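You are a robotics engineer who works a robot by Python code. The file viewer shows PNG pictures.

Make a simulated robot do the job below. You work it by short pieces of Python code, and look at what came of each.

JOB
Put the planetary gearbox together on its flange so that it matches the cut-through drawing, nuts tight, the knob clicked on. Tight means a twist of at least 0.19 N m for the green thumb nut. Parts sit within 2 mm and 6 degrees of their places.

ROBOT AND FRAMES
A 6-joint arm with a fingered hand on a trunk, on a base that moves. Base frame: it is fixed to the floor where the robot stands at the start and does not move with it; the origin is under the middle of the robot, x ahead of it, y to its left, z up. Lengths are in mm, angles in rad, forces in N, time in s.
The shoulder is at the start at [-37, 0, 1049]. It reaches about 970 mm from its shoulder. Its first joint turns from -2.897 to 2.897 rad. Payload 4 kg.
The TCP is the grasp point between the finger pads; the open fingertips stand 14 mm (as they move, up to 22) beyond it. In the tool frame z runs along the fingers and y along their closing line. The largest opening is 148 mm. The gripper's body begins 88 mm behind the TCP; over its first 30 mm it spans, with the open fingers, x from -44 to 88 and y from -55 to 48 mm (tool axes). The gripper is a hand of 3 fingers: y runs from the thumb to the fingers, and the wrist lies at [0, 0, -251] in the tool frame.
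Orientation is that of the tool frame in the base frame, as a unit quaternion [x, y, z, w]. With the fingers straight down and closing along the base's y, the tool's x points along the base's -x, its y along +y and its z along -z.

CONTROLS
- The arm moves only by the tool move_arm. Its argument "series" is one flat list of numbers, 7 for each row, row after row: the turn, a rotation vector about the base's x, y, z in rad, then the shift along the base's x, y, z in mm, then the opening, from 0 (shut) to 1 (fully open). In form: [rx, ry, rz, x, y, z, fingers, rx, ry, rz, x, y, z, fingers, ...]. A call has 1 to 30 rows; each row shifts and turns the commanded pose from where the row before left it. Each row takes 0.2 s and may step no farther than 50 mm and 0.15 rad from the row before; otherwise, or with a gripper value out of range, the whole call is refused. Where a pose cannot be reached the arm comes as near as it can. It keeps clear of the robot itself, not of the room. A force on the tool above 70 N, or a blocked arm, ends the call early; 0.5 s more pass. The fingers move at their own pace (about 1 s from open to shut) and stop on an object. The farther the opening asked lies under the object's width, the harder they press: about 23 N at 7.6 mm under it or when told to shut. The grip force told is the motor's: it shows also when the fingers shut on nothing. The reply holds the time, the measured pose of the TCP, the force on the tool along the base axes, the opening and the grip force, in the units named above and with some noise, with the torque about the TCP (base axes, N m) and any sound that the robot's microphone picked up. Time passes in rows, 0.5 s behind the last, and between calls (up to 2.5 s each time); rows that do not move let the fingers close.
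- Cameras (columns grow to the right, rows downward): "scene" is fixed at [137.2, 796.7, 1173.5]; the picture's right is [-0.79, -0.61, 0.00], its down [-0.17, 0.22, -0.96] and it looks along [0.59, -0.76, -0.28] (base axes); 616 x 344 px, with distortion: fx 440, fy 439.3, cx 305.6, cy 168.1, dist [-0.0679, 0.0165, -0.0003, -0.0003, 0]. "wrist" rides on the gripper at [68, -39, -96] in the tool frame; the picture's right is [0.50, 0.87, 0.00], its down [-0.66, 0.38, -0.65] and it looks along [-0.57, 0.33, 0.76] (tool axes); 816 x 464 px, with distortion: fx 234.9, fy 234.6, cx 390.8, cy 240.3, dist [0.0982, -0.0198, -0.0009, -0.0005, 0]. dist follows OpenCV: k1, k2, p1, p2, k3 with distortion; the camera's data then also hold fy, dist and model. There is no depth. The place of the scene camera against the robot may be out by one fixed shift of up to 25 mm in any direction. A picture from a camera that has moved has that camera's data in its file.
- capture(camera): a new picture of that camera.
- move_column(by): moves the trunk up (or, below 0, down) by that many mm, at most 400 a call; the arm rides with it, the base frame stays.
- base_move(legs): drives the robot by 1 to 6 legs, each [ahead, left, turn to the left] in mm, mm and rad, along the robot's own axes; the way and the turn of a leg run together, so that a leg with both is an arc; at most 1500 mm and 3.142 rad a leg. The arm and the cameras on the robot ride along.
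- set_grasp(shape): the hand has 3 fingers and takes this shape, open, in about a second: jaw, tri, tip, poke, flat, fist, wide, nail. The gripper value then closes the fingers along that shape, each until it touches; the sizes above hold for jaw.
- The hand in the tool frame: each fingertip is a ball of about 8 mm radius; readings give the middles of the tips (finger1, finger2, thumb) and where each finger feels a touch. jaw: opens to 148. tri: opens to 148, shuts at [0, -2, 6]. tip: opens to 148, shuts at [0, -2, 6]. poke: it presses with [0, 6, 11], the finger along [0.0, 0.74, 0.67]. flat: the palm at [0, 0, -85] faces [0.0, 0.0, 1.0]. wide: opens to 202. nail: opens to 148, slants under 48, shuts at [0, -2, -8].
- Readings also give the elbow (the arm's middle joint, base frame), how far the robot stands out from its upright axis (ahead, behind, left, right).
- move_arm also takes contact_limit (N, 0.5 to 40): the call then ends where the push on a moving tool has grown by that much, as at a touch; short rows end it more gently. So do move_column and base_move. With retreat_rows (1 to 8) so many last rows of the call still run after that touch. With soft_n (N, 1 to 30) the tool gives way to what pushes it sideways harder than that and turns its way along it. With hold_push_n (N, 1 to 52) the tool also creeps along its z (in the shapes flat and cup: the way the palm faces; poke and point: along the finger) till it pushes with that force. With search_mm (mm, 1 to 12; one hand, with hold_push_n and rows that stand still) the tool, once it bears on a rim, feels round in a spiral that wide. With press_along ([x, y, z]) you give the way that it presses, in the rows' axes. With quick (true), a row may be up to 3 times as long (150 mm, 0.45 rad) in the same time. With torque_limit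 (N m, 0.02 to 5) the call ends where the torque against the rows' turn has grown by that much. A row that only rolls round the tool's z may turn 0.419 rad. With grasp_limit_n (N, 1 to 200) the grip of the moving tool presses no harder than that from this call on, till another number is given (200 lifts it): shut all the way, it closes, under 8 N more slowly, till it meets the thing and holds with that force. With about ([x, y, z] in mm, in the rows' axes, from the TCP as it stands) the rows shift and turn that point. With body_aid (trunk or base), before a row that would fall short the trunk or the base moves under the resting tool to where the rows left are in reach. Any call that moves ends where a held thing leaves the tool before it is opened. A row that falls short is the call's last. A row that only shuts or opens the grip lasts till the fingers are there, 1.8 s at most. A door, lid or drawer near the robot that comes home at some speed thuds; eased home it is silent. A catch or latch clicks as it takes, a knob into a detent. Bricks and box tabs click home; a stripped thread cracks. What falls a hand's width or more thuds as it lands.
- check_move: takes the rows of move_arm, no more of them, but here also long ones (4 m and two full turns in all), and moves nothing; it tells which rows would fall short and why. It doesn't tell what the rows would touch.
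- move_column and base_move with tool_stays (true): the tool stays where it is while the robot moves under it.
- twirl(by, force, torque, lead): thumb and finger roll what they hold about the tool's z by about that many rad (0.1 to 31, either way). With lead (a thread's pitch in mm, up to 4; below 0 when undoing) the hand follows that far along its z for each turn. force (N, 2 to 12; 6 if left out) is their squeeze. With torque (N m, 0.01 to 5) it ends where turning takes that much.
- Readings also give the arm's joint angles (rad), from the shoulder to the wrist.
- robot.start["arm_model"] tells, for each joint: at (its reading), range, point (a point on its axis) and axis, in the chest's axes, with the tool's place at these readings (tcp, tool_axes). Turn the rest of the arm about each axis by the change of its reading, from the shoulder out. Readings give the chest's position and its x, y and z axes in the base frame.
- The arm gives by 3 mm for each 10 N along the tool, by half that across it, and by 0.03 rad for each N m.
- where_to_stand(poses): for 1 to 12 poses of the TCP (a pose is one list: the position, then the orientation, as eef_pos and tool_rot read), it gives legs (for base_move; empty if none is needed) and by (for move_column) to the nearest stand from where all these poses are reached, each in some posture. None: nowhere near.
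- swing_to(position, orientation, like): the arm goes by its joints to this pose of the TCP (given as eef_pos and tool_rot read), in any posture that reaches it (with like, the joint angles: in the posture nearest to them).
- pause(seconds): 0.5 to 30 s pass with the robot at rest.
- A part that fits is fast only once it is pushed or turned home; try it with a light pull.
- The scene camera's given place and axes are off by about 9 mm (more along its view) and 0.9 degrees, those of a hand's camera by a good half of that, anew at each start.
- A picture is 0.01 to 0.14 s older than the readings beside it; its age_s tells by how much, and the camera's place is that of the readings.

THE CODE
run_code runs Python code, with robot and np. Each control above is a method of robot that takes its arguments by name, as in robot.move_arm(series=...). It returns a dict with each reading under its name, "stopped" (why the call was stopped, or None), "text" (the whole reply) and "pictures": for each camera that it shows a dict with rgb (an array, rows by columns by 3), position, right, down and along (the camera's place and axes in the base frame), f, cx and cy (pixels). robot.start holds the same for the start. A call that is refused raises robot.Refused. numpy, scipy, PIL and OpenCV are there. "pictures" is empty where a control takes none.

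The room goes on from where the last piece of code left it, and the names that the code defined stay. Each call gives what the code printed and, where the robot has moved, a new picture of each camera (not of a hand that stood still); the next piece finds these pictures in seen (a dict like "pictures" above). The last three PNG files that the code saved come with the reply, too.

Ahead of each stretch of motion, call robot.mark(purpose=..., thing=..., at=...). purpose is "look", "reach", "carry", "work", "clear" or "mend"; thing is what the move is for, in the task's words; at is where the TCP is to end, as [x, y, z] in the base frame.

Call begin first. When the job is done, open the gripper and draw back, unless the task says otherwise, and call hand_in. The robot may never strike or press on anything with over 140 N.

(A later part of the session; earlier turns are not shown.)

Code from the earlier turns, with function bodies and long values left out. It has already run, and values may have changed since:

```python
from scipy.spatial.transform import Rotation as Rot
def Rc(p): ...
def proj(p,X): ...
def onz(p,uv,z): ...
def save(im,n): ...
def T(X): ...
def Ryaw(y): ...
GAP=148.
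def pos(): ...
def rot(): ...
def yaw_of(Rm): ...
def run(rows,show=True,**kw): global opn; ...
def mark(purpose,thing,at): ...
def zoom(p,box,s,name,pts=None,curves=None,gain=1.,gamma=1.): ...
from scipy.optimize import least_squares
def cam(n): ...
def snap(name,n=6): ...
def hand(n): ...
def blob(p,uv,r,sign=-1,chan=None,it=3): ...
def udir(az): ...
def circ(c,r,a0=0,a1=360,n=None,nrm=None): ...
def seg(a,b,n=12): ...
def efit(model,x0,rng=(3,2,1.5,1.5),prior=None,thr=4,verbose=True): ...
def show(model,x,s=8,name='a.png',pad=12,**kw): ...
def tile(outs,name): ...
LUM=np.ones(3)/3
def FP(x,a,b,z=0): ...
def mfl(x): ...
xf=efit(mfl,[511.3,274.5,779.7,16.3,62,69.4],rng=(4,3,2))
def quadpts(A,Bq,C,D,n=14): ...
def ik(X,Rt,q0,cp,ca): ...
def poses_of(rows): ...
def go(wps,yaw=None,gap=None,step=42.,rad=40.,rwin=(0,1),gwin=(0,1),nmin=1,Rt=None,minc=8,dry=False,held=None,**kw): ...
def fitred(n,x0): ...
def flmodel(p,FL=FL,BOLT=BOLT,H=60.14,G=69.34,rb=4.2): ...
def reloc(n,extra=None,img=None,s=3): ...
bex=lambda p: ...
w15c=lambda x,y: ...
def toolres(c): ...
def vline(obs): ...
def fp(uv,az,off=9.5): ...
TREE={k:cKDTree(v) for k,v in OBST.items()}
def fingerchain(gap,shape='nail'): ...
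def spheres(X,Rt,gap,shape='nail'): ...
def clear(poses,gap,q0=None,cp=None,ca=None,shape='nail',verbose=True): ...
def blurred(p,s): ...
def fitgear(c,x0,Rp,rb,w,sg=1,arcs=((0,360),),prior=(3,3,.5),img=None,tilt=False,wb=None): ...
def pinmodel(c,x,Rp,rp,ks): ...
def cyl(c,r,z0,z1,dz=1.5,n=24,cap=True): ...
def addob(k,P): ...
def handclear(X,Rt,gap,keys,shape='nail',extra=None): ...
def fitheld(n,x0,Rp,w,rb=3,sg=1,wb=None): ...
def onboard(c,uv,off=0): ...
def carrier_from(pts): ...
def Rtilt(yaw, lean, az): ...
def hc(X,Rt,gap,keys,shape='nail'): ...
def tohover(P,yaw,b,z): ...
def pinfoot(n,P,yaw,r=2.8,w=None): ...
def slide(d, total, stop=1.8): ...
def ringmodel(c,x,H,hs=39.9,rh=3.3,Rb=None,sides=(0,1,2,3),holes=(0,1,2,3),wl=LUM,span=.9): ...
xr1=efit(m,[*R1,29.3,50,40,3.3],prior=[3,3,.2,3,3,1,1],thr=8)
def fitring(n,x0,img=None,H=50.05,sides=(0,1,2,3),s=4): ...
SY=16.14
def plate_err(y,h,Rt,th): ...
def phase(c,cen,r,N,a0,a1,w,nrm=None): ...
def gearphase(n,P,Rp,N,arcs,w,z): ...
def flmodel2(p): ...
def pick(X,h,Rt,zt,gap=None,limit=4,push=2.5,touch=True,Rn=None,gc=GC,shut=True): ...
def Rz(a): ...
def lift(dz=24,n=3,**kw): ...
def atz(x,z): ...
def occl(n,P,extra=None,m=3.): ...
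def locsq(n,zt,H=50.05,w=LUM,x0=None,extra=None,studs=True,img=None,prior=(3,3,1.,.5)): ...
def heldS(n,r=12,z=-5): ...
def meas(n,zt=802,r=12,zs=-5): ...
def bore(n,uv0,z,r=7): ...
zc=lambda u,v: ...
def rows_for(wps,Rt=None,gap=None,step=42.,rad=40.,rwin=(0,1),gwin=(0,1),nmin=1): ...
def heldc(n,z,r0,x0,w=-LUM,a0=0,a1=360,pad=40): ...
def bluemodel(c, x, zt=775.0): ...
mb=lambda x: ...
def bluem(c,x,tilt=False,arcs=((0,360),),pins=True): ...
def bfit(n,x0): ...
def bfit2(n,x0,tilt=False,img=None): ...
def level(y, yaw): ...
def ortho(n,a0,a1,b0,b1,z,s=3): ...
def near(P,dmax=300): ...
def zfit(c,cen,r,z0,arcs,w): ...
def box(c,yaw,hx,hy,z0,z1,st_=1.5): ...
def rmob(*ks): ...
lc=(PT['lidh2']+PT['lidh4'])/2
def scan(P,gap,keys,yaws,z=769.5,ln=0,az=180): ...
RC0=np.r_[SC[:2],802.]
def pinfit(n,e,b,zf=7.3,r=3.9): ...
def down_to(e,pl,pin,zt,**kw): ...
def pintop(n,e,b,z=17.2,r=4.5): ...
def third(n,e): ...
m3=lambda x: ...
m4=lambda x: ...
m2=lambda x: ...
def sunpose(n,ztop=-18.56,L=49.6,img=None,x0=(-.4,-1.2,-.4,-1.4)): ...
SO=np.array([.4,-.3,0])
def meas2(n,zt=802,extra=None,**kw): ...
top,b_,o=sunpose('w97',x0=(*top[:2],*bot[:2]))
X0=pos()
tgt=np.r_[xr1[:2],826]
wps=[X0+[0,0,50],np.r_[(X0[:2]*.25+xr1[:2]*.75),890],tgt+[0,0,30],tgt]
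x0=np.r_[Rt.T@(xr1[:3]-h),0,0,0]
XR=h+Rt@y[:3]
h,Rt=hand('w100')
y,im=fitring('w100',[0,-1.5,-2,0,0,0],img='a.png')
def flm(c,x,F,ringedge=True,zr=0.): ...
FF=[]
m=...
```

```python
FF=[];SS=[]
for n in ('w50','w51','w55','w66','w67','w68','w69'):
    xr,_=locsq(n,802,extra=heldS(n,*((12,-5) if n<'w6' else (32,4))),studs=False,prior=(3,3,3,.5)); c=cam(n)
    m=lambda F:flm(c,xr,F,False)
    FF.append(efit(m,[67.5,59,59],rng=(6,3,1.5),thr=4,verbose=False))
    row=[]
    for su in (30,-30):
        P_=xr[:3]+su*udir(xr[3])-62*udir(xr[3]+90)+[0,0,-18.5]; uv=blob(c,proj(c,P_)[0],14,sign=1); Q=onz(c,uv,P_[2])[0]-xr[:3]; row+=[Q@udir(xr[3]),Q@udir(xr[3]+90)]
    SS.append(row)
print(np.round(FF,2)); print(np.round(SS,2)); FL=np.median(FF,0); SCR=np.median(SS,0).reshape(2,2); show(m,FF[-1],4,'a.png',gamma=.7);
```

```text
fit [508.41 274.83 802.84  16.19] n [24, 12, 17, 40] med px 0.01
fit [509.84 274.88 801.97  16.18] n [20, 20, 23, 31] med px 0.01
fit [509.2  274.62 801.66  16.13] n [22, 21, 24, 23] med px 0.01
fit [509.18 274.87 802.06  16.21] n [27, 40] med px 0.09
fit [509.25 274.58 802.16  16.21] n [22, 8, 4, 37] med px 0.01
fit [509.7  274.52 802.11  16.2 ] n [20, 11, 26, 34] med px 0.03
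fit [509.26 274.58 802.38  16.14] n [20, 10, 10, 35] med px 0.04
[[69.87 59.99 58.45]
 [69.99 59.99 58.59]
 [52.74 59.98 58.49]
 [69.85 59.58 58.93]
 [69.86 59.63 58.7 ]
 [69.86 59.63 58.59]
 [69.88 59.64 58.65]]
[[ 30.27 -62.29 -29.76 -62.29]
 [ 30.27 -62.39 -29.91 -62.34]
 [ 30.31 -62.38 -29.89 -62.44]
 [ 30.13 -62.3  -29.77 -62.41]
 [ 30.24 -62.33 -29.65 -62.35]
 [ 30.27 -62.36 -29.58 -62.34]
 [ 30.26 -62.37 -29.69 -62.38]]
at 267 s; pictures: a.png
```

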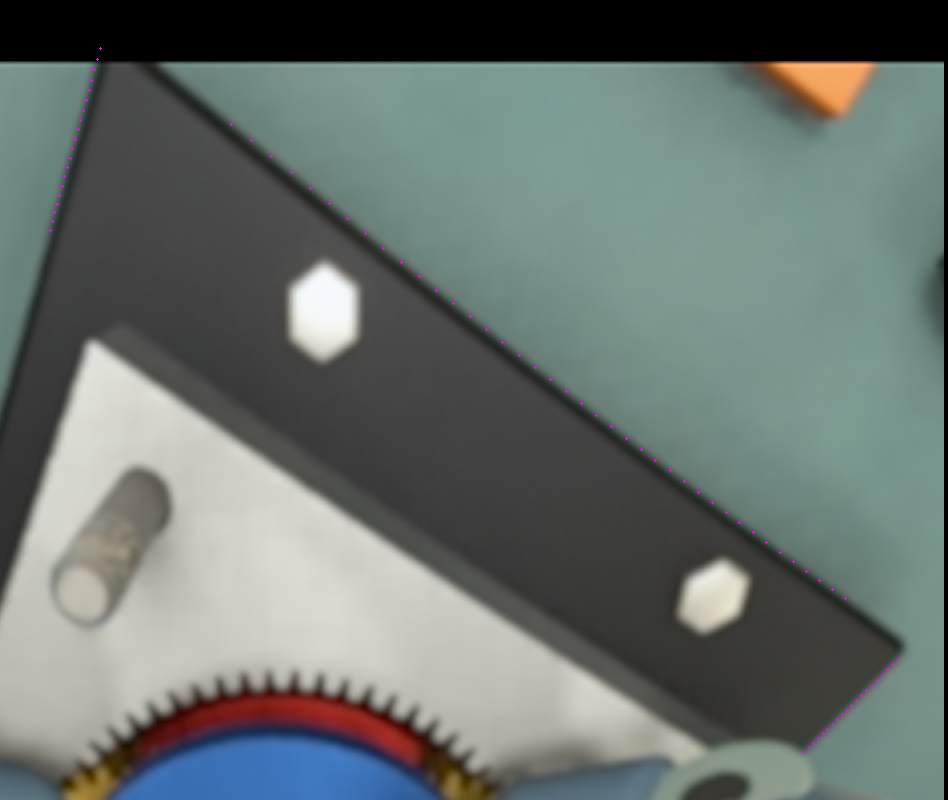

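```python
FL=np.array([69.87,59.7,58.6])
def locfl(n,img=None,x0=None):
    c=cam(n); x0=np.r_[RC0,SY] if x0 is None else x0
    def scr(x): return np.array([x[:3]+s[0]*udir(x[3])+s[1]*udir(x[3]+90)+[0,0,-18.5] for s in SCR])
    uv=np.array([blob(c,u_,12,sign=1) for u_ in proj(c,scr(x0))])
    r=least_squares(lambda x:np.r_[(proj(c,scr(x))-uv).ravel()/.15,(x-x0)/[3,3,1.5,.3]],x0); x1=r.x
    m=lambda x:flm(c,x,FL,False)
    x=efit(m,x1,rng=(2.5,1.5),prior=(.15,.15,.3,.1),thr=4,verbose=False); print('screws',x1,'edges',x)
    return x,zoom(c,(320,0,580,200),3,img,gamma=.7,pts=proj(c,scr(x)),curves=[proj(c,P) for _,(P,_t),_w in m(x)])
def plate(y,h,Rt,th,xf):
    Rm=Rot.from_rotvec([-y[5],y[4],0]).as_matrix()@Rot.from_euler('z',y[3],degrees=True).as_matrix()
    Rw=Rt@Rm; top=h+Rt@y[:3]; bot=top+th*Rw[:,2]; C=xf[:3]+[.35,-.28,0]
    yw=yaw_of(Rw); k=round((yw-xf[3])/90); rv=Rot.from_matrix(Ryaw(xf[3]+90*k)@Rw.T).as_rotvec()
    bot2=h+Rot.from_rotvec(rv).apply(bot-h); d=C-bot2; d[2]=0
    print('bottom rel',bot-C,'turn deg',np.degrees(rv),'shift',d[:2]); return bot-C,rv,d
yw=106.15; R_=Ryaw(yw); X0=pos(); tgt=np.r_[(RC0+SO-R_@np.r_[y[0],y[1]+1,0])[:2],866]
mark('carry','upper ring gear',np.r_[tgt[:2],821])
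wps=[X0+[0,0,112],np.r_[tgt[:2],903],tgt]
go(wps,yaw=yw,rwin=(.2,.8),held=108,minc=4,step=32,rad=25)
p=snap('w101'); h,Rt=hand('w101'); y,im=fitring('w101',y); xf,o=locfl('w101'); tile([im,o],'a.png'); b_,rv,d=plate(y,h,Rt,21,xf)
```

```text
ik err 0.0 q [-1.15  0.52  0.    1.76 -0.23  0.79 -1.83] {'drawing': (47.0, 'finger', 0), 'studs': (16.3, 'finger', 12), 'shaft': (44.8, 'finger', 12), 'ring': (49.2, 'finger', 12), 'ring2': (-4.7, 'finger', 0), 'sw': (28.5, 'finger', 0), 'blue': (38.0, 'finger', 12)}
NOT RUN 13 rows -4.7 every row is in reach
Traceback (most recent call last):
  File "code159", line 19, in <module>
    go(wps,yaw=yw,rwin=(.2,.8),held=108,minc=4,step=32,rad=25)
    ~~^^^^^^^^^^^^^^^^^^^^^^^^^^^^^^^^^^^^^^^^^^^^^^^^^^^^^^^^
  File "code34", line 58, in go
    if not dry: raise Exception('path check')
                ^^^^^^^^^^^^^^^^^^^^^^^^^^^^^
Exception: path check
at 267 s; pictures: scene, wrist
```

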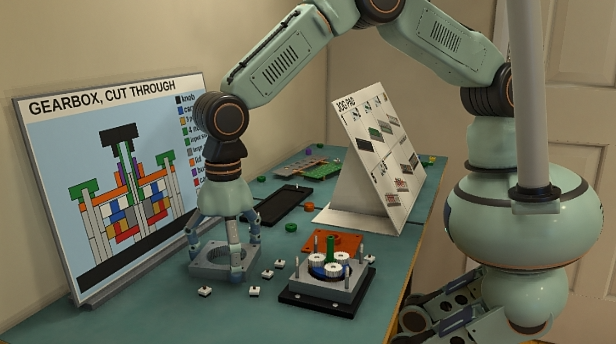

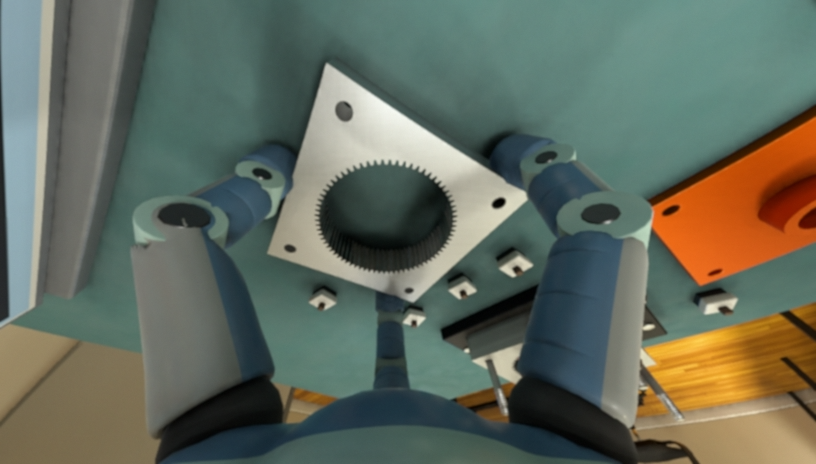

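```python
rmob('ring2')
def heldclear(rows,pts,keys):
    o={k:1e9 for k in keys}; Ps=poses_of(rows)
    for (Xa,Ra),(Xb,Rb_) in zip([(pos(),rot())]+Ps[:-1],Ps):
        for f in (.25,.5,.75,1):
            P=pts@Rb_.T+Xa+(Xb-Xa)*f
            for k in keys: o[k]=min(o[k],round(float(TREE[k].query(P)[0].min()),1))
    return o
rp=np.array([[u,v,19.] for u in np.arange(-50,50.1,2.5) for v in np.arange(-50,50.1,2.5) if np.hypot(u,v)>35])+[y[0],y[1],0]
rows,_=rows_for(wps,Ryaw(yw),None,32,25,(.2,.8)); print(heldclear(rows,rp,['shaft','studs','sw']))
if min(heldclear(rows,rp,['shaft','studs']).values())>6:
    go(wps,yaw=yw,rwin=(.2,.8),held=108,minc=4,step=32,rad=25)
    p=snap('w101'); h,Rt=hand('w101'); y,im=fitring('w101',y); xf,o=locfl('w101'); tile([im,o],'a.png'); b_,rv,d=plate(y,h,Rt,21,xf)
```

```text
{'shaft': 22.8, 'studs': 9.0, 'sw': 22.2}
ik err 0.0 q [-1.15  0.52  0.    1.76 -0.23  0.79 -1.83] {'drawing': (47.0, 'finger', 0), 'studs': (16.3, 'finger', 12), 'shaft': (44.8, 'finger', 12), 'ring': (49.2, 'finger', 12), 'sw': (28.5, 'finger', 0), 'blue': (38.0, 'finger', 12)}
t270.1 pos [506.7, 275.3, 865.9] T [563.  125.  865.9] yaw 106.1 tilt [-0.16 -0.02] F [-0.2, 0.4, -2.9] M [-0.04, -0.02, 0.0] gap 108.6 grip 14.6 stop None
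   > touch: [[50.8, 30.5, 5.5], [-50.0, 30.2, 5.6], [-1.0, -53.2, 7.8]]
   > joints allow a turn about the tool's z of: [4.712, -1.047]
fit [ 0.69 -3.47 -1.49 -0.04  0.    0.  ] n [22, 24, 24, 21, 16, 16, 16, 13] med px 0.10
screws [508.97 275.73 801.62  16.23] edges [509.13 275.77 802.48  16.16]
bottom rel [ 0.11 -1.01 43.93] turn deg [ 0.26 -0.37  0.07] shift [-0.23  0.91]
at 270 s; pictures: scene, wrist, a.png
```

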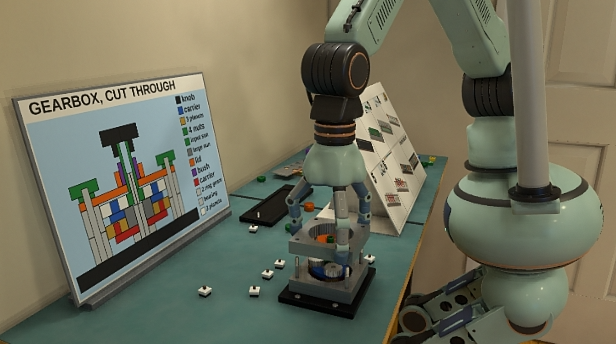

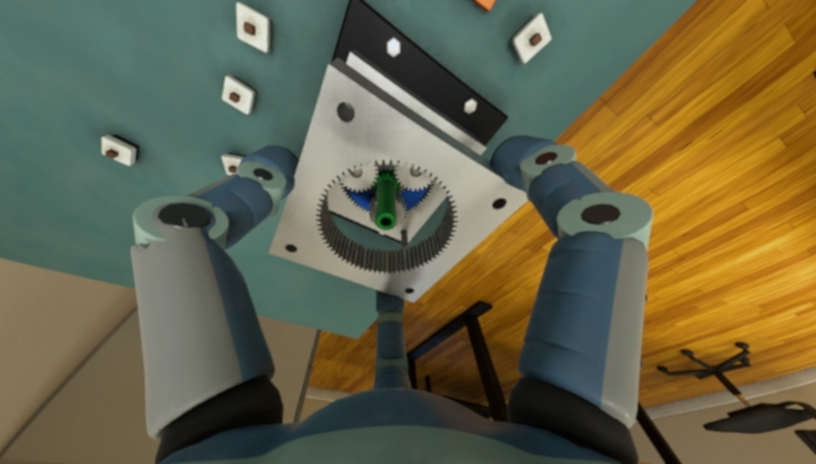

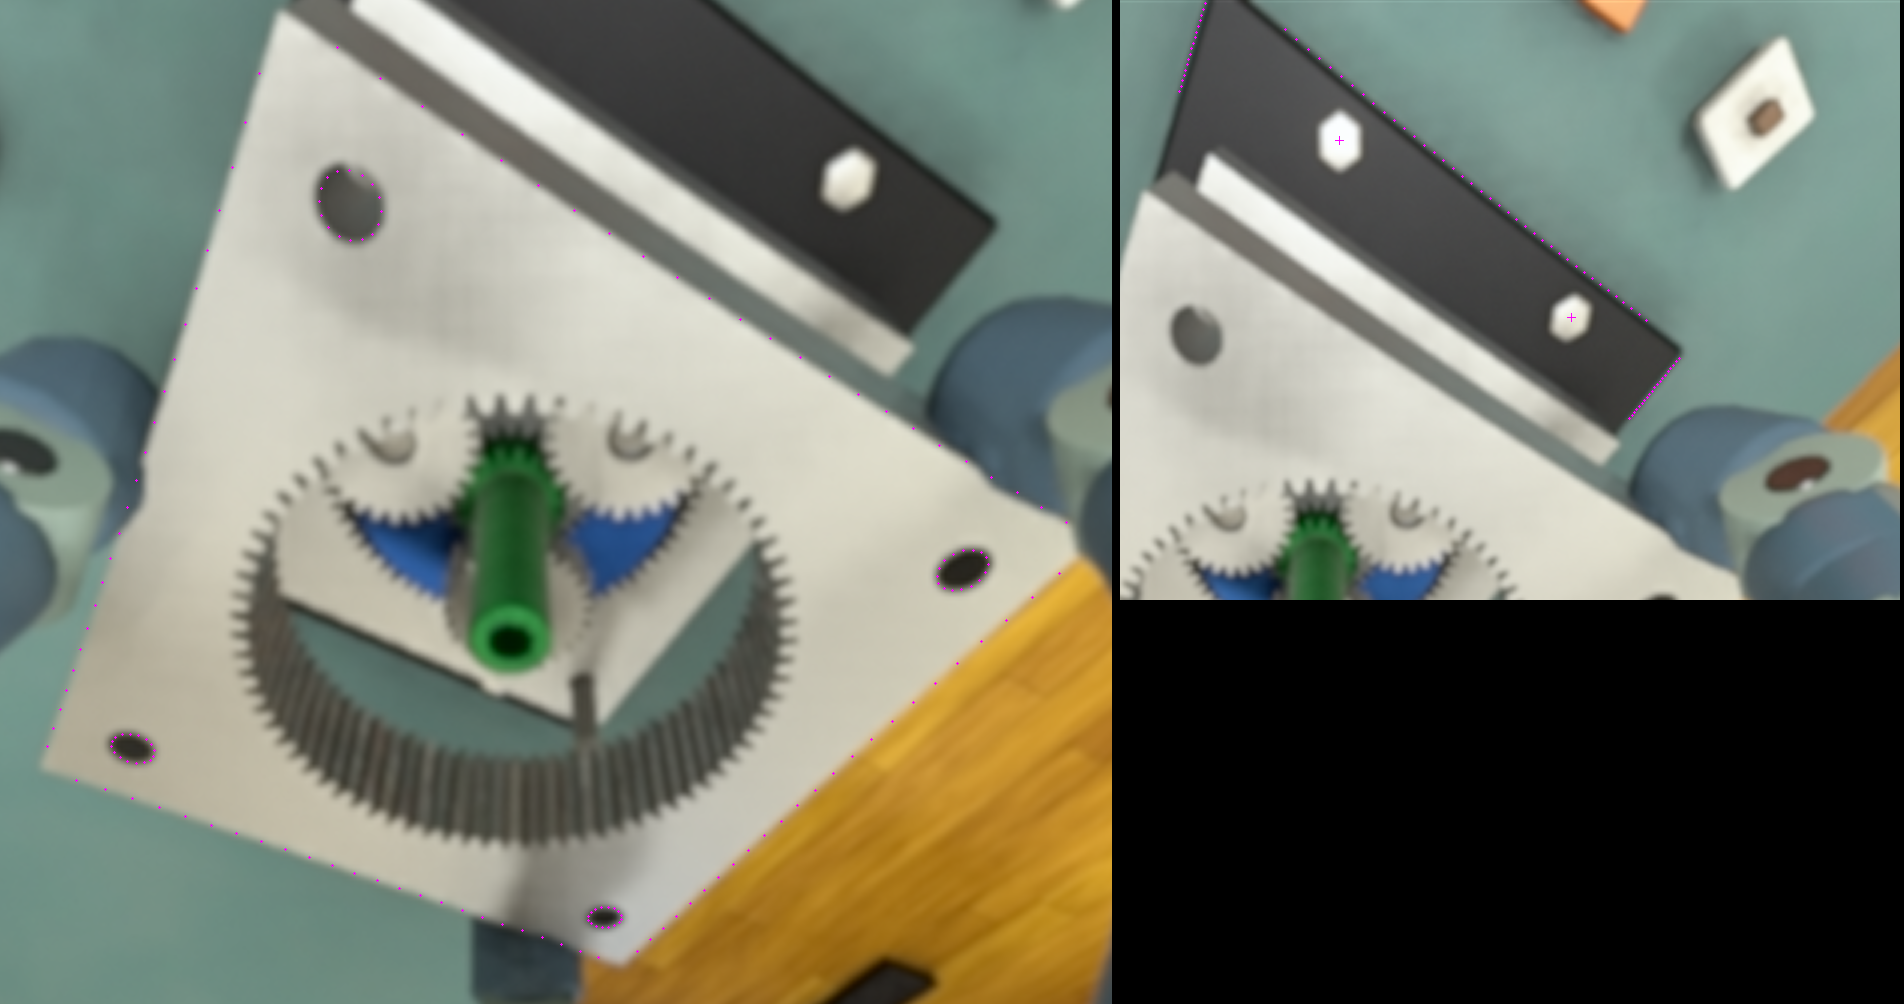

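```python
run([[*rv,*d[:2],-3.8,0],[0,0,0,0,0,-2.6,0]],contact_limit=3.)
p=snap('w102'); h,Rt=hand('w102'); y,im=fitring('w102',y); xf,o=locfl('w102'); b_,rv,d=plate(y,h,Rt,21,xf)
c=cam('w102'); uv=blob(c,proj(c,xf[:3]+SO+[0,0,57.9])[0],7,sign=-1,chan=(0,1,0)); print('tube top',onz(c,uv,xf[2]+57.9)[0]-xf[:3])
```

```text
t271.0 pos [507.4, 275.5, 859.8] T [563.7 125.  859.8] yaw 106.0 tilt [0.3  0.21] F [-0.3, -0.4, -3.4] M [0.01, -0.01, 0.01] gap 108.6 grip 15.1 stop None
   > touch: [[50.7, 29.7, 5.9], [-48.5, 29.9, 6.6], [-0.1, -52.4, 6.3]]
   > joints allow a turn about the tool's z of: [4.712, -1.047]
fit [ 0.74 -3.35 -1.47 -0.07  0.    0.  ] n [22, 24, 24, 20, 16, 16, 16, 12] med px 0.10
screws [509.73 275.2  801.69  16.21] edges [509.82 275.2  802.37  16.18]
bottom rel [ 0.27  0.53 37.74] turn deg [0.   0.15 0.04] shift [-0.22 -0.53]
tube top [ 0.39  0.04 57.9 ]
at 271 s; pictures: scene, wrist
```

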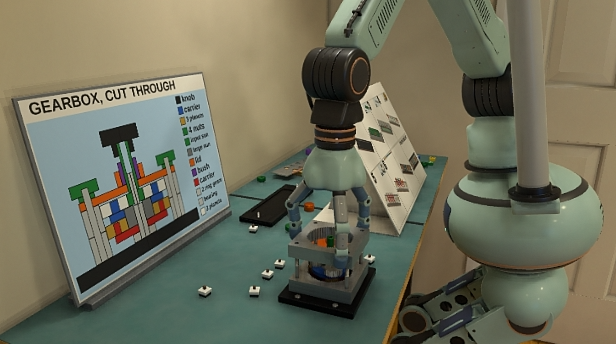

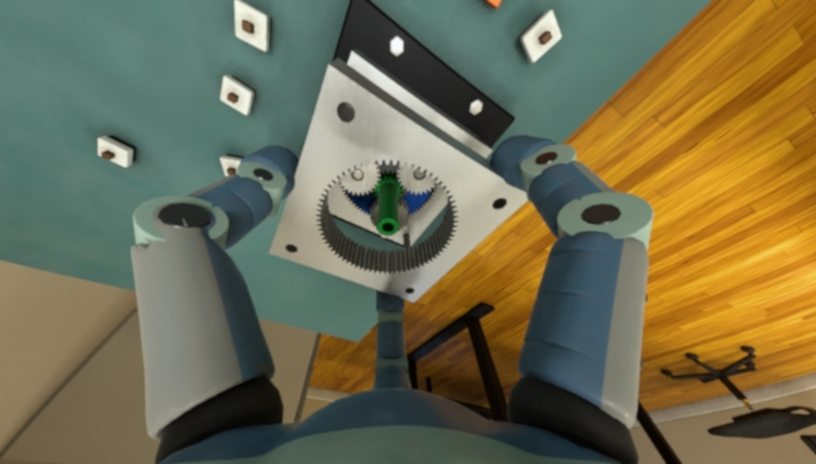

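```python
run([[0,0,0,-.25,-.45,-1.1,0]]+[[0,0,0,0,0,-1.2,0]]*3+[[0,0,0,0,0,-2,0]]+[[0,0,0,0,0,-4,0]]*2+[[0,0,0,0,0,-2.5,0]],contact_limit=3.)
p=snap('w103'); h,Rt=hand('w103'); y,im=fitring('w103',y); xf,o=locfl('w103'); b_,rv,d=plate(y,h,Rt,21,xf); tile([im,o],'a.png');
```

```text
t272.9 pos [506.0, 274.7, 843.1] T [562.1 124.6 843.1] yaw 105.9 tilt [0.3  0.21] F [0.3, -0.4, -0.6] M [0.09, 0.05, 0.0] gap 108.6 grip 15.5 stop None
   > touch: [[51.2, 31.3, 5.6], [-48.9, 29.6, 5.7], [0.1, -52.8, 6.9]]
   > joints allow a turn about the tool's z of: [4.712, -1.222]
fit [ 0.79 -2.73 -1.65 -0.08  0.    0.  ] n [22, 24, 24, 20, 16, 16, 16, 10] med px 0.10
screws [508.62 275.08 801.52  16.11] edges [508.67 275.09 801.7   16.09]
bottom rel [ 0.42 -0.44 20.97] turn deg [0.   0.08 0.05] shift [-0.39  0.43]
at 273 s; pictures: scene, wrist, a.png
```

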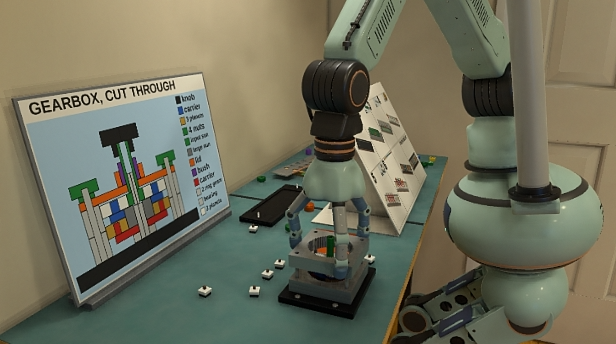

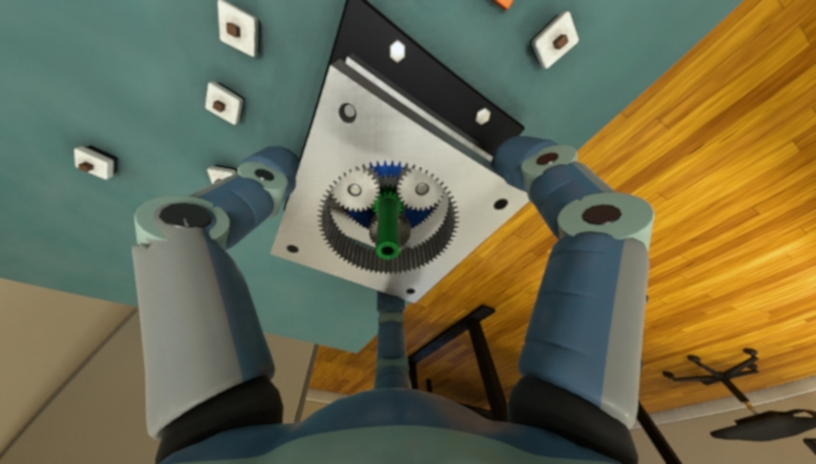

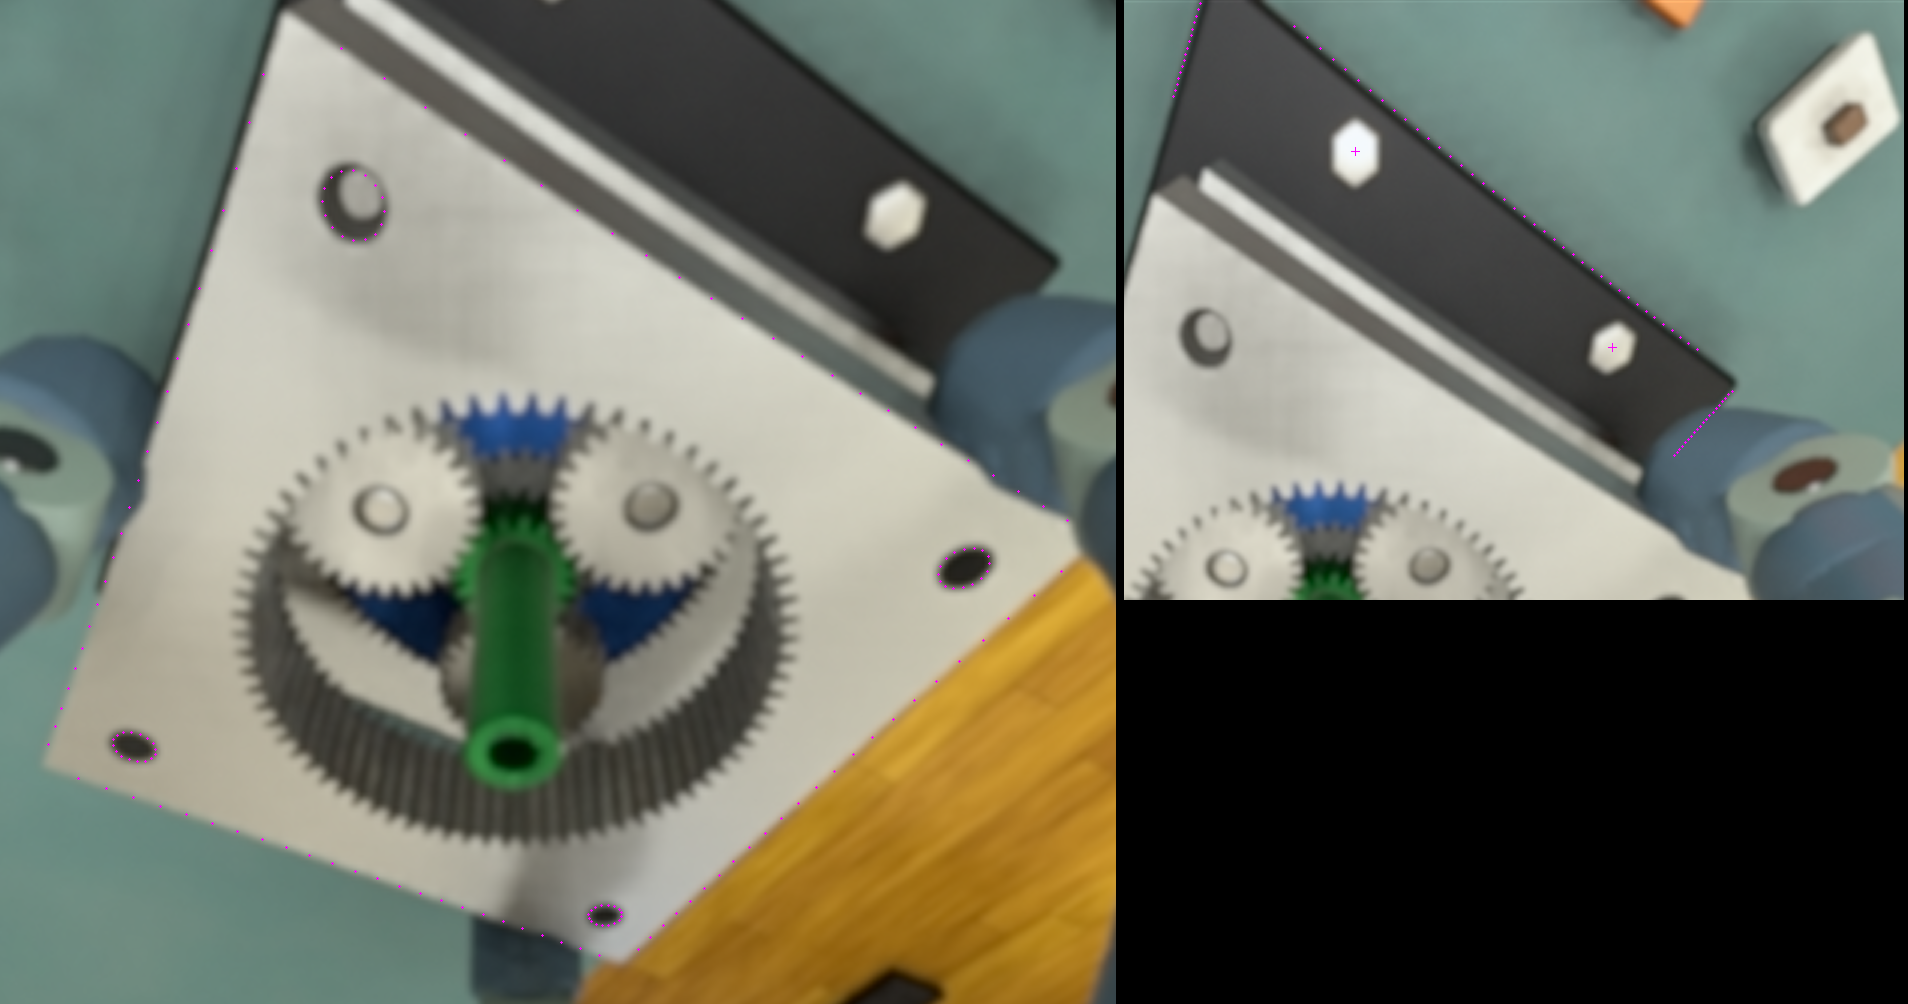

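```python
run([[0,0,0,-.75,.45,-.8,0]]+[[0,0,0,0,0,-1.2,0]]*4+[[0,0,0,0,0,-2.5,0]]+[[0,0,0,0,0,-4,0]]*2+[[0,0,0,0,0,-2.5,0]]+[[0,0,0,0,0,-1.2,0]]*3,contact_limit=4.)
p=snap('w104'); h,Rt=hand('w104'); y,im=fitring('w104',y); xf,o=locfl('w104'); b_,rv,d=plate(y,h,Rt,21,xf); tile([im,o],'a.png');
```

```text
t276.2 pos [506.3, 277.1, 823.3] T [563.1 126.8 823.3] yaw 106.3 tilt [0.39 0.14] F [3.1, 5.0, 0.4] M [-0.54, -0.08, 0.17] gap 100.8 grip 15.1 stop stopped in row 12: the force on the tool changed by as much as was asked; the commanded pose now lies on the row's line, as far along as the tool got
   > touch: [[53.4, 28.5, 6.0], [-46.8, 24.3, 6.6], [-0.3, -53.0, 6.4]]
   > joints allow a turn about the tool's z of: [4.712, -1.222]
   > stopped in row 12: the force on the tool changed by as much as was asked; the commanded pose now lies on the row's line, as far along as the tool got
fit [ 3.   -3.62  0.91  0.61 -0.01  0.02] n [18, 23, 17, 17, 10, 13, 10, 5] med px 0.16
screws [509.48 275.56 802.01  16.17] edges [509.43 275.58 802.1   16.16]
bottom rel [-0.01 -0.02 -0.8 ] turn deg [-0.2  -0.54  0.45] shift [-0.21  0.06]
at 276 s; pictures: scene, wrist, a.png
```

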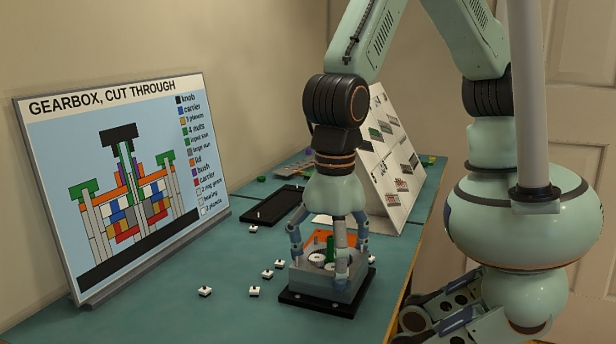

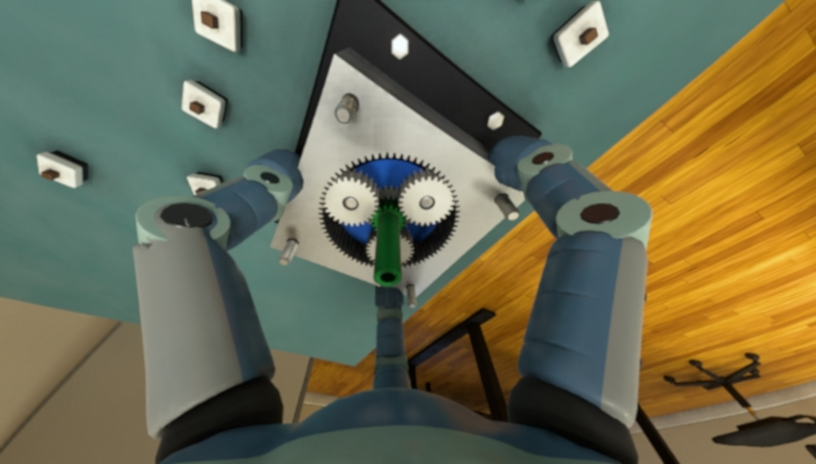

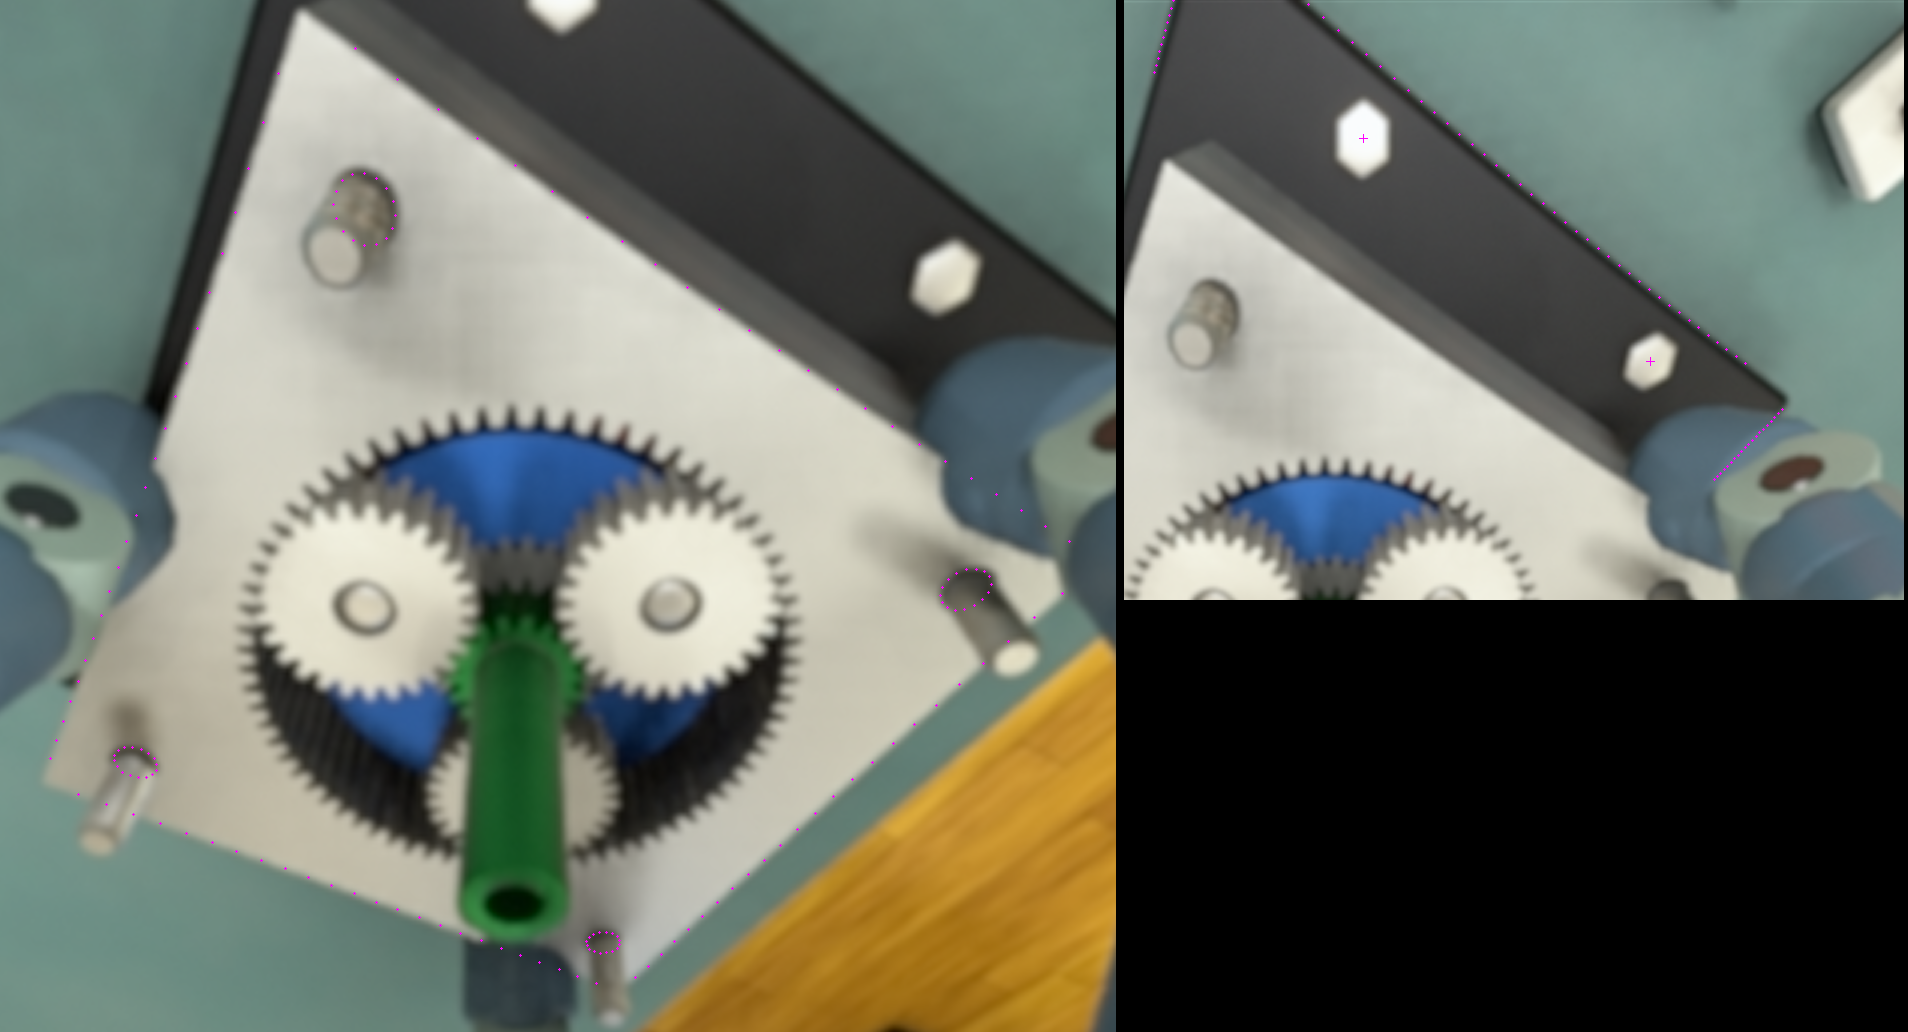

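```python
mark('clear','upper ring gear',pos())
run([[0,0,0,0,0,0,124/GAP]]*2)
p=snap('w105'); xf,o=locfl('w105'); xu,ib=locsq('w105',822.3,x0=np.r_[xf[:2],xf[2]+20.3,SY],studs=False,prior=(3,3,3,1)); print('upper ring rel',xu-xf)
save(ib,'a.png')
addob('ring',box(RC0,SY,50,50,800,822.3)); rmob('blue','lid')
for yw in (21,51,81,111): print(yw,handclear(np.r_[lc[:2],776],Ryaw(yw),40,['card','cardbase','fin','ring','studs','sw','nutB']))
c=cam('w94'); 
def lidm(c,x,H=50.,hs=39.8,rh=3.2,holes=(0,1,2,3),sides=(0,1,2,3)):
    o=[]; OR=np.array([1,0,-1.])
    for k in sides:
        u=udir(x[3]+90*k); v=udir(x[3]+90*k+90); o.append((c,seg(x[:3]+H*u-.9*H*v,x[:3]+H*u+.9*H*v,24),-np.array([1,0,0.])))
    for k in holes: o.append((c,circ(x[:3]+hs*2**.5*udir(x[3]+45+90*k),rh,n=16),np.array([1,0,0.])))
    return o
xl=efit(lambda x:lidm(c,x),np.r_[lc,21],rng=(6,3,1.5),prior=(3,3,.5,3)); print(T(xl[:3])); show(lambda x:lidm(c,x),xl,3,'b.png');
```

```text
t277.9 pos [507.4, 276.4, 823.9] T [563.9 125.8 823.9] yaw 106.3 tilt [0.39 0.14] F [0.7, -0.1, 0.8] M [0.03, -0.01, -0.01] gap 125.5 grip 0.0 stop None
   > mean force: [0.91, 1.2, -0.17]
   > joints allow a turn about the tool's z of: [4.712, -1.222]
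screws [510.43 274.91 801.72  16.15] edges [510.35 274.92 801.68  16.16]
fit [510.72 274.3  822.25  16.02] n [40, 35, 36, 33] med px 0.10
upper ring rel [ 0.37 -0.62 20.57 -0.14]
21 {'card': 16.3, 'cardbase': 28.6, 'fin': 217.6, 'ring': 59.3, 'studs': 62.8, 'sw': 25.1, 'nutB': 58.7}
51 {'card': -12.1, 'cardbase': 36.0, 'fin': 187.4, 'ring': 34.0, 'studs': 44.9, 'sw': 38.0, 'nutB': 52.7}
81 {'card': 28.4, 'cardbase': 46.8, 'fin': 179.0, 'ring': 22.9, 'studs': 30.2, 'sw': 61.1, 'nutB': 34.1}
111 {'card': 31.6, 'cardbase': 32.3, 'fin': 196.1, 'ring': 34.1, 'studs': 50.2, 'sw': 37.9, 'nutB': 37.2}
fit [592.65 146.64 773.16  20.81] n [24, 24, 4, 19, 16, 16, 0, 15] med px 0.19
[610.1 -22.4 773.2]
at 278 s; pictures: scene, wrist, a.png, b.png
```

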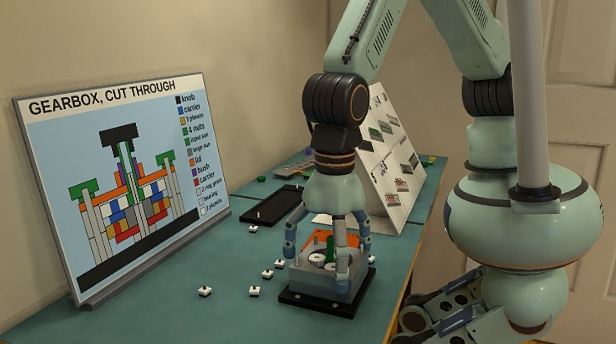

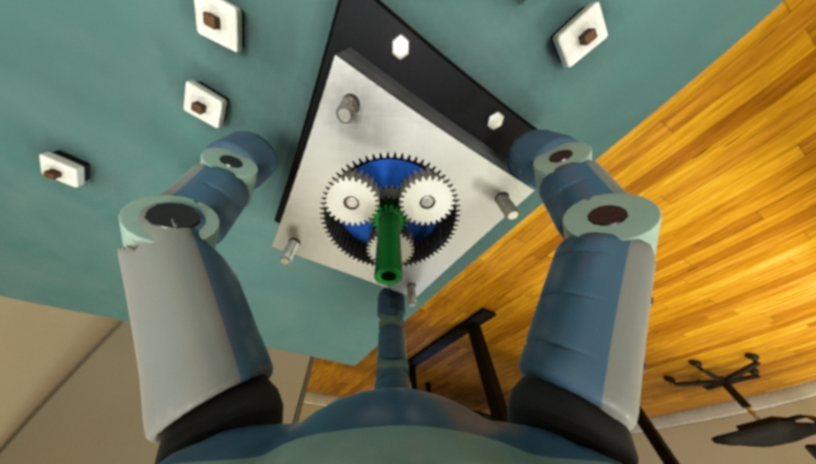

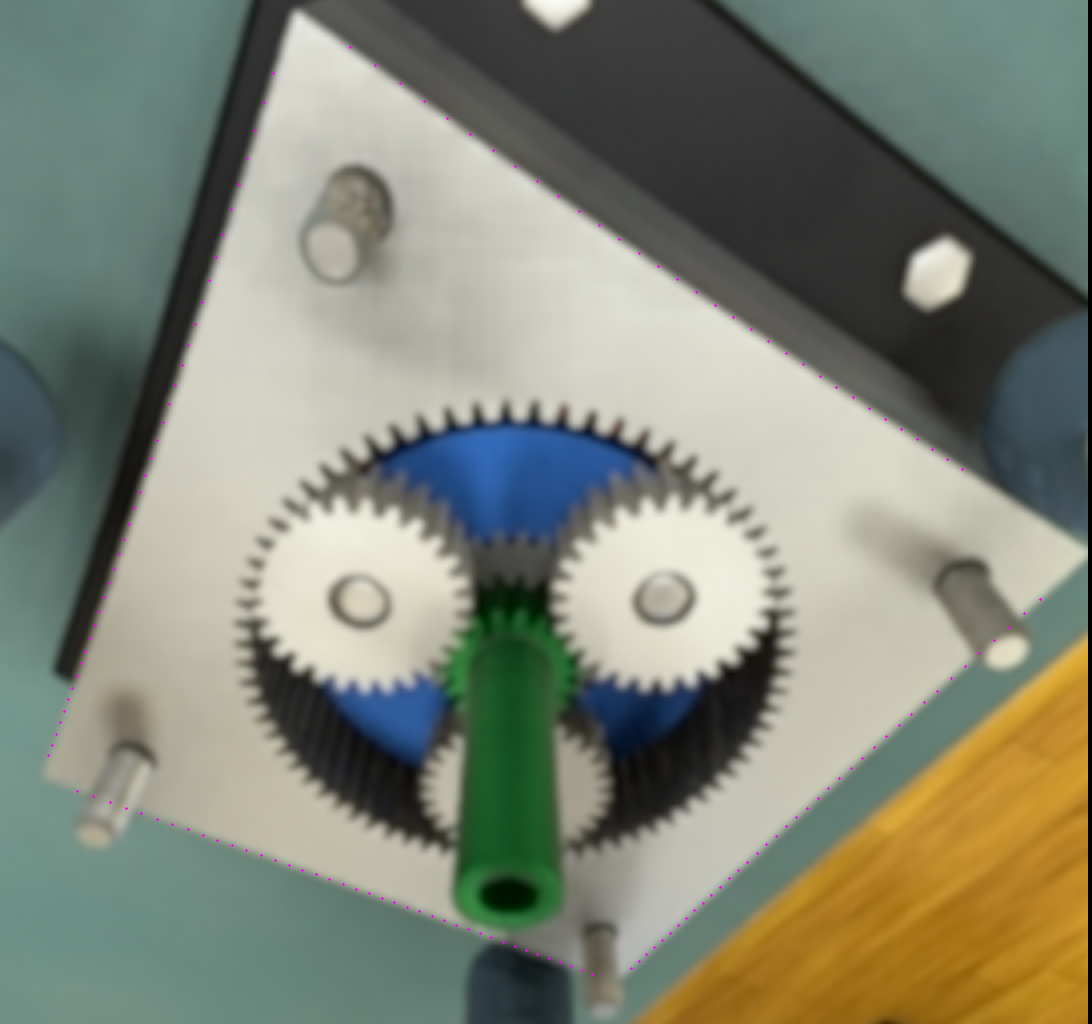

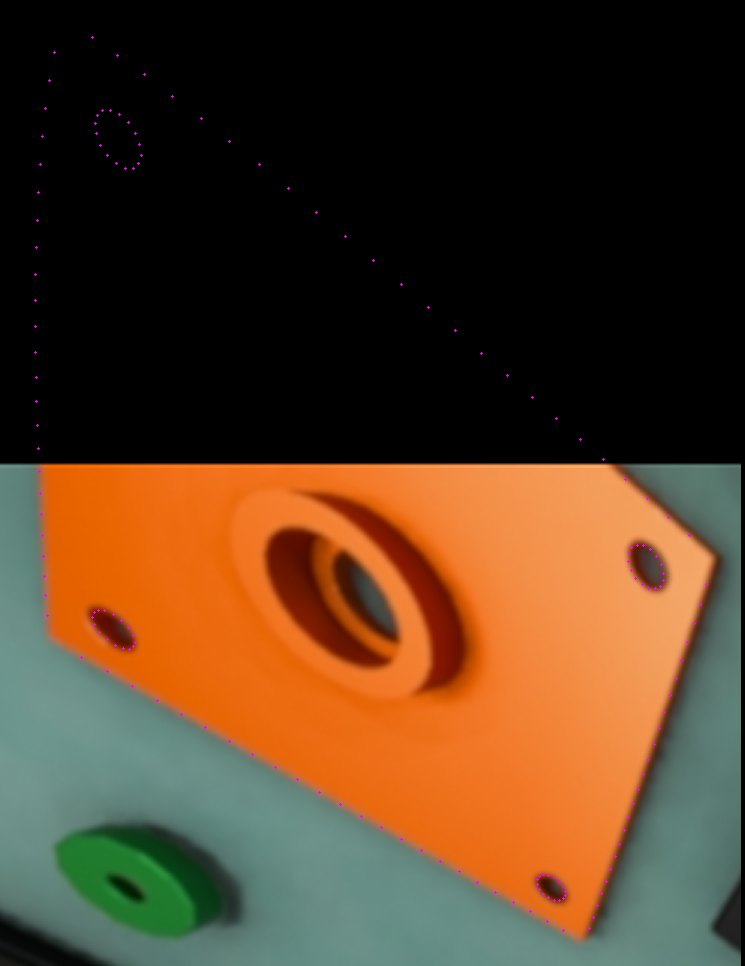

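```python
X0=pos(); tgt=np.r_[xl[:2],808]
mark('reach','lid',np.r_[xl[:2],775.5])
wps=[X0+[0,0,72],np.r_[xl[:2],893],tgt]
go(wps,yaw=110.9,gap=40,rwin=(.2,.8),gwin=(.25,.7),minc=1,rad=35)
p=snap('w106'); c=cam('w106'); h,Rt=hand('w106')
def lidfit(n,x0,tool=False,tilt=False,img=None,s=4,H=50.,ex=None):
    # x: top centre, yaw, (tilt)
    c=cam(n); h,Rt=hand(n); R1=np.array([1,0,0.])
    def raw(x):
        o=[]; Rm=Rot.from_rotvec([-x[5],x[4],0]).as_matrix() if tilt else np.eye(3)
        for _,(P,Tn),w in lidm(c,np.array([0,0,0,x[3]]),H): o.append(((P@Rm.T+x[:3],Tn@Rm.T),w))
        return o
    ms=[~occl(n,P,np.array([[*(np.array(x0[:3])+[0,0,5]),17]]+([] if ex is None else ex))) for (P,_),_w in raw(x0)]
    m=lambda x:[(c,(P[k],Tn[k]),w_) for ((P,Tn),w_),k in zip(raw(x),ms) if k.sum()>1]
    x=efit(m,x0,rng=(6,3,2,1.5),thr=6); return x,show(m,x,s,img)
xl2,im=lidfit('w106',np.r_[xl[:2],775,20.8],img='a.png'); print(T(xl2[:3]),h)
```

```text
ik err 0.0 q [-0.88  0.43  0.    2.13 -0.3   0.48 -2.09] {'card': (12.9, 'cam', 5), 'studs': (6.7, 'finger', 0), 'shaft': (22.5, 'finger', 3), 'ring': (4.1, 'finger', 0)}
t280.2 pos [592.6, 144.5, 803.6] T [609.5 -24.4 803.6] yaw 110.6 tilt [-0.09  0.07] F [-0.9, -0.1, -0.1] M [-0.01, -0.01, -0.03] gap 46.9 grip 0.1 stop None
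   > joints allow a turn about the tool's z of: [5.061, -0.873]
fit [592.02 147.04 775.02  20.71] n [14, 11, 10, 24, 13, 6, 11] med px 0.10
[609.6 -21.8 775. ] [591.27 144.11 804.46]
at 280 s; pictures: scene, wrist, a.png
```

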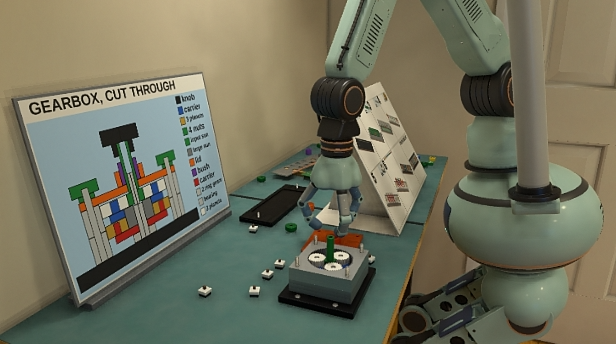

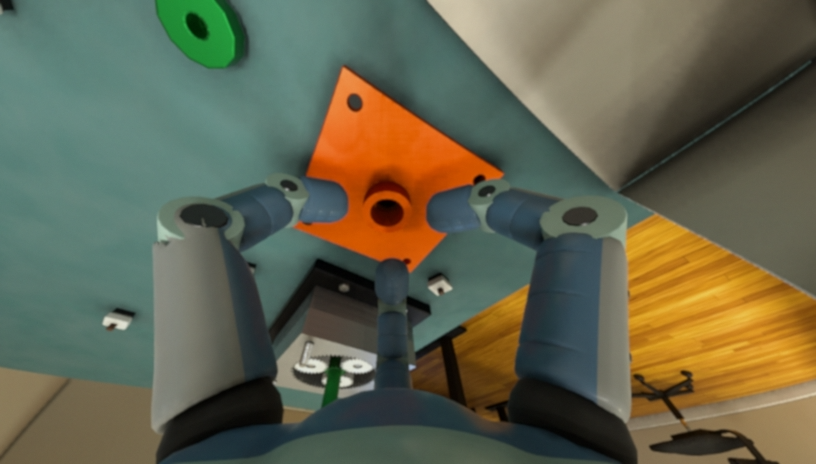

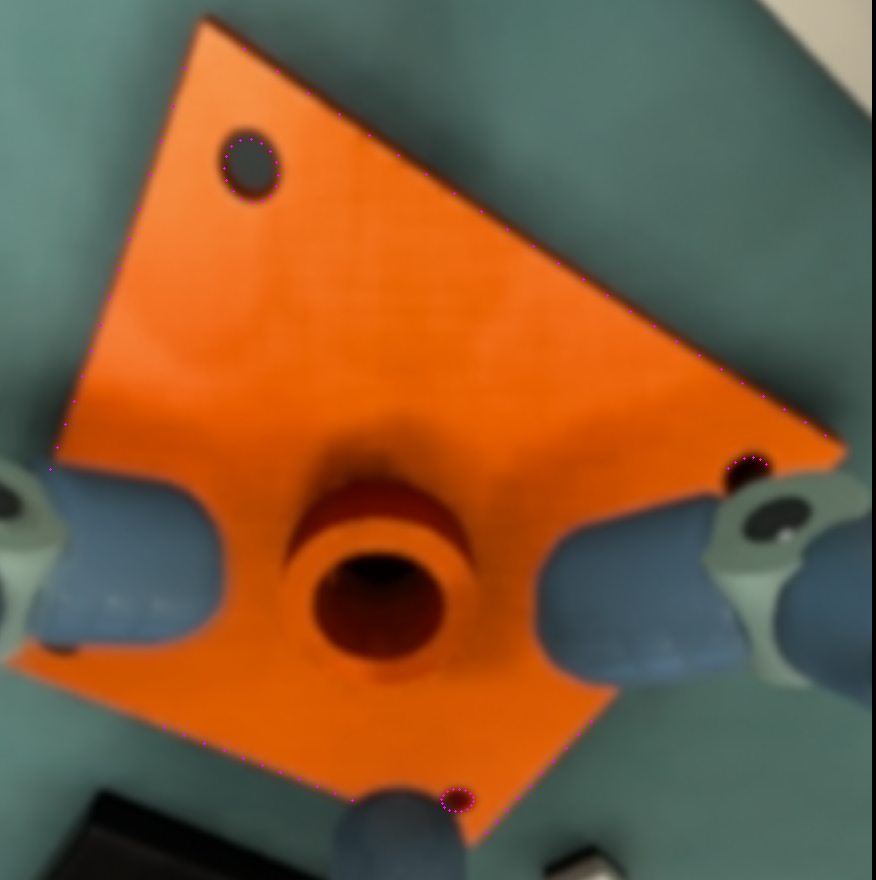

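```python
R1=np.array([1,0,0.]); a=yaw_of(Rt)+210
m=lambda x:[(c,circ([xl2[0],xl2[1],x[0]],x[1],n=40),R1),(c,circ([xl2[0],xl2[1],x[0]],x[2],a-60,a+60,n=20),-R1),(c,circ([xl2[0],xl2[1],xl2[2]],x[2],a-60,a+60,n=20),R1)]
xb_=efit(m,[785,10,14.5],rng=(4,2,1.5)); print(xb_[0]-xl2[2],xb_[1:]); show(m,xb_,9,'a.png');
m=lambda x:[(c,circ(xl2[:3]+39.8*2**.5*udir(xl2[3]+45+90*3),x[0],n=30),R1)]
print(efit(m,[3.5]))
```

```text
fit [786.93   9.86  15.23] n [40, 20, 16] med px 0.19
11.904913668482322 [ 9.86 15.23]
fit [3.23] n [21] med px 0.47
[3.23]
at 280 s; pictures: a.png
```

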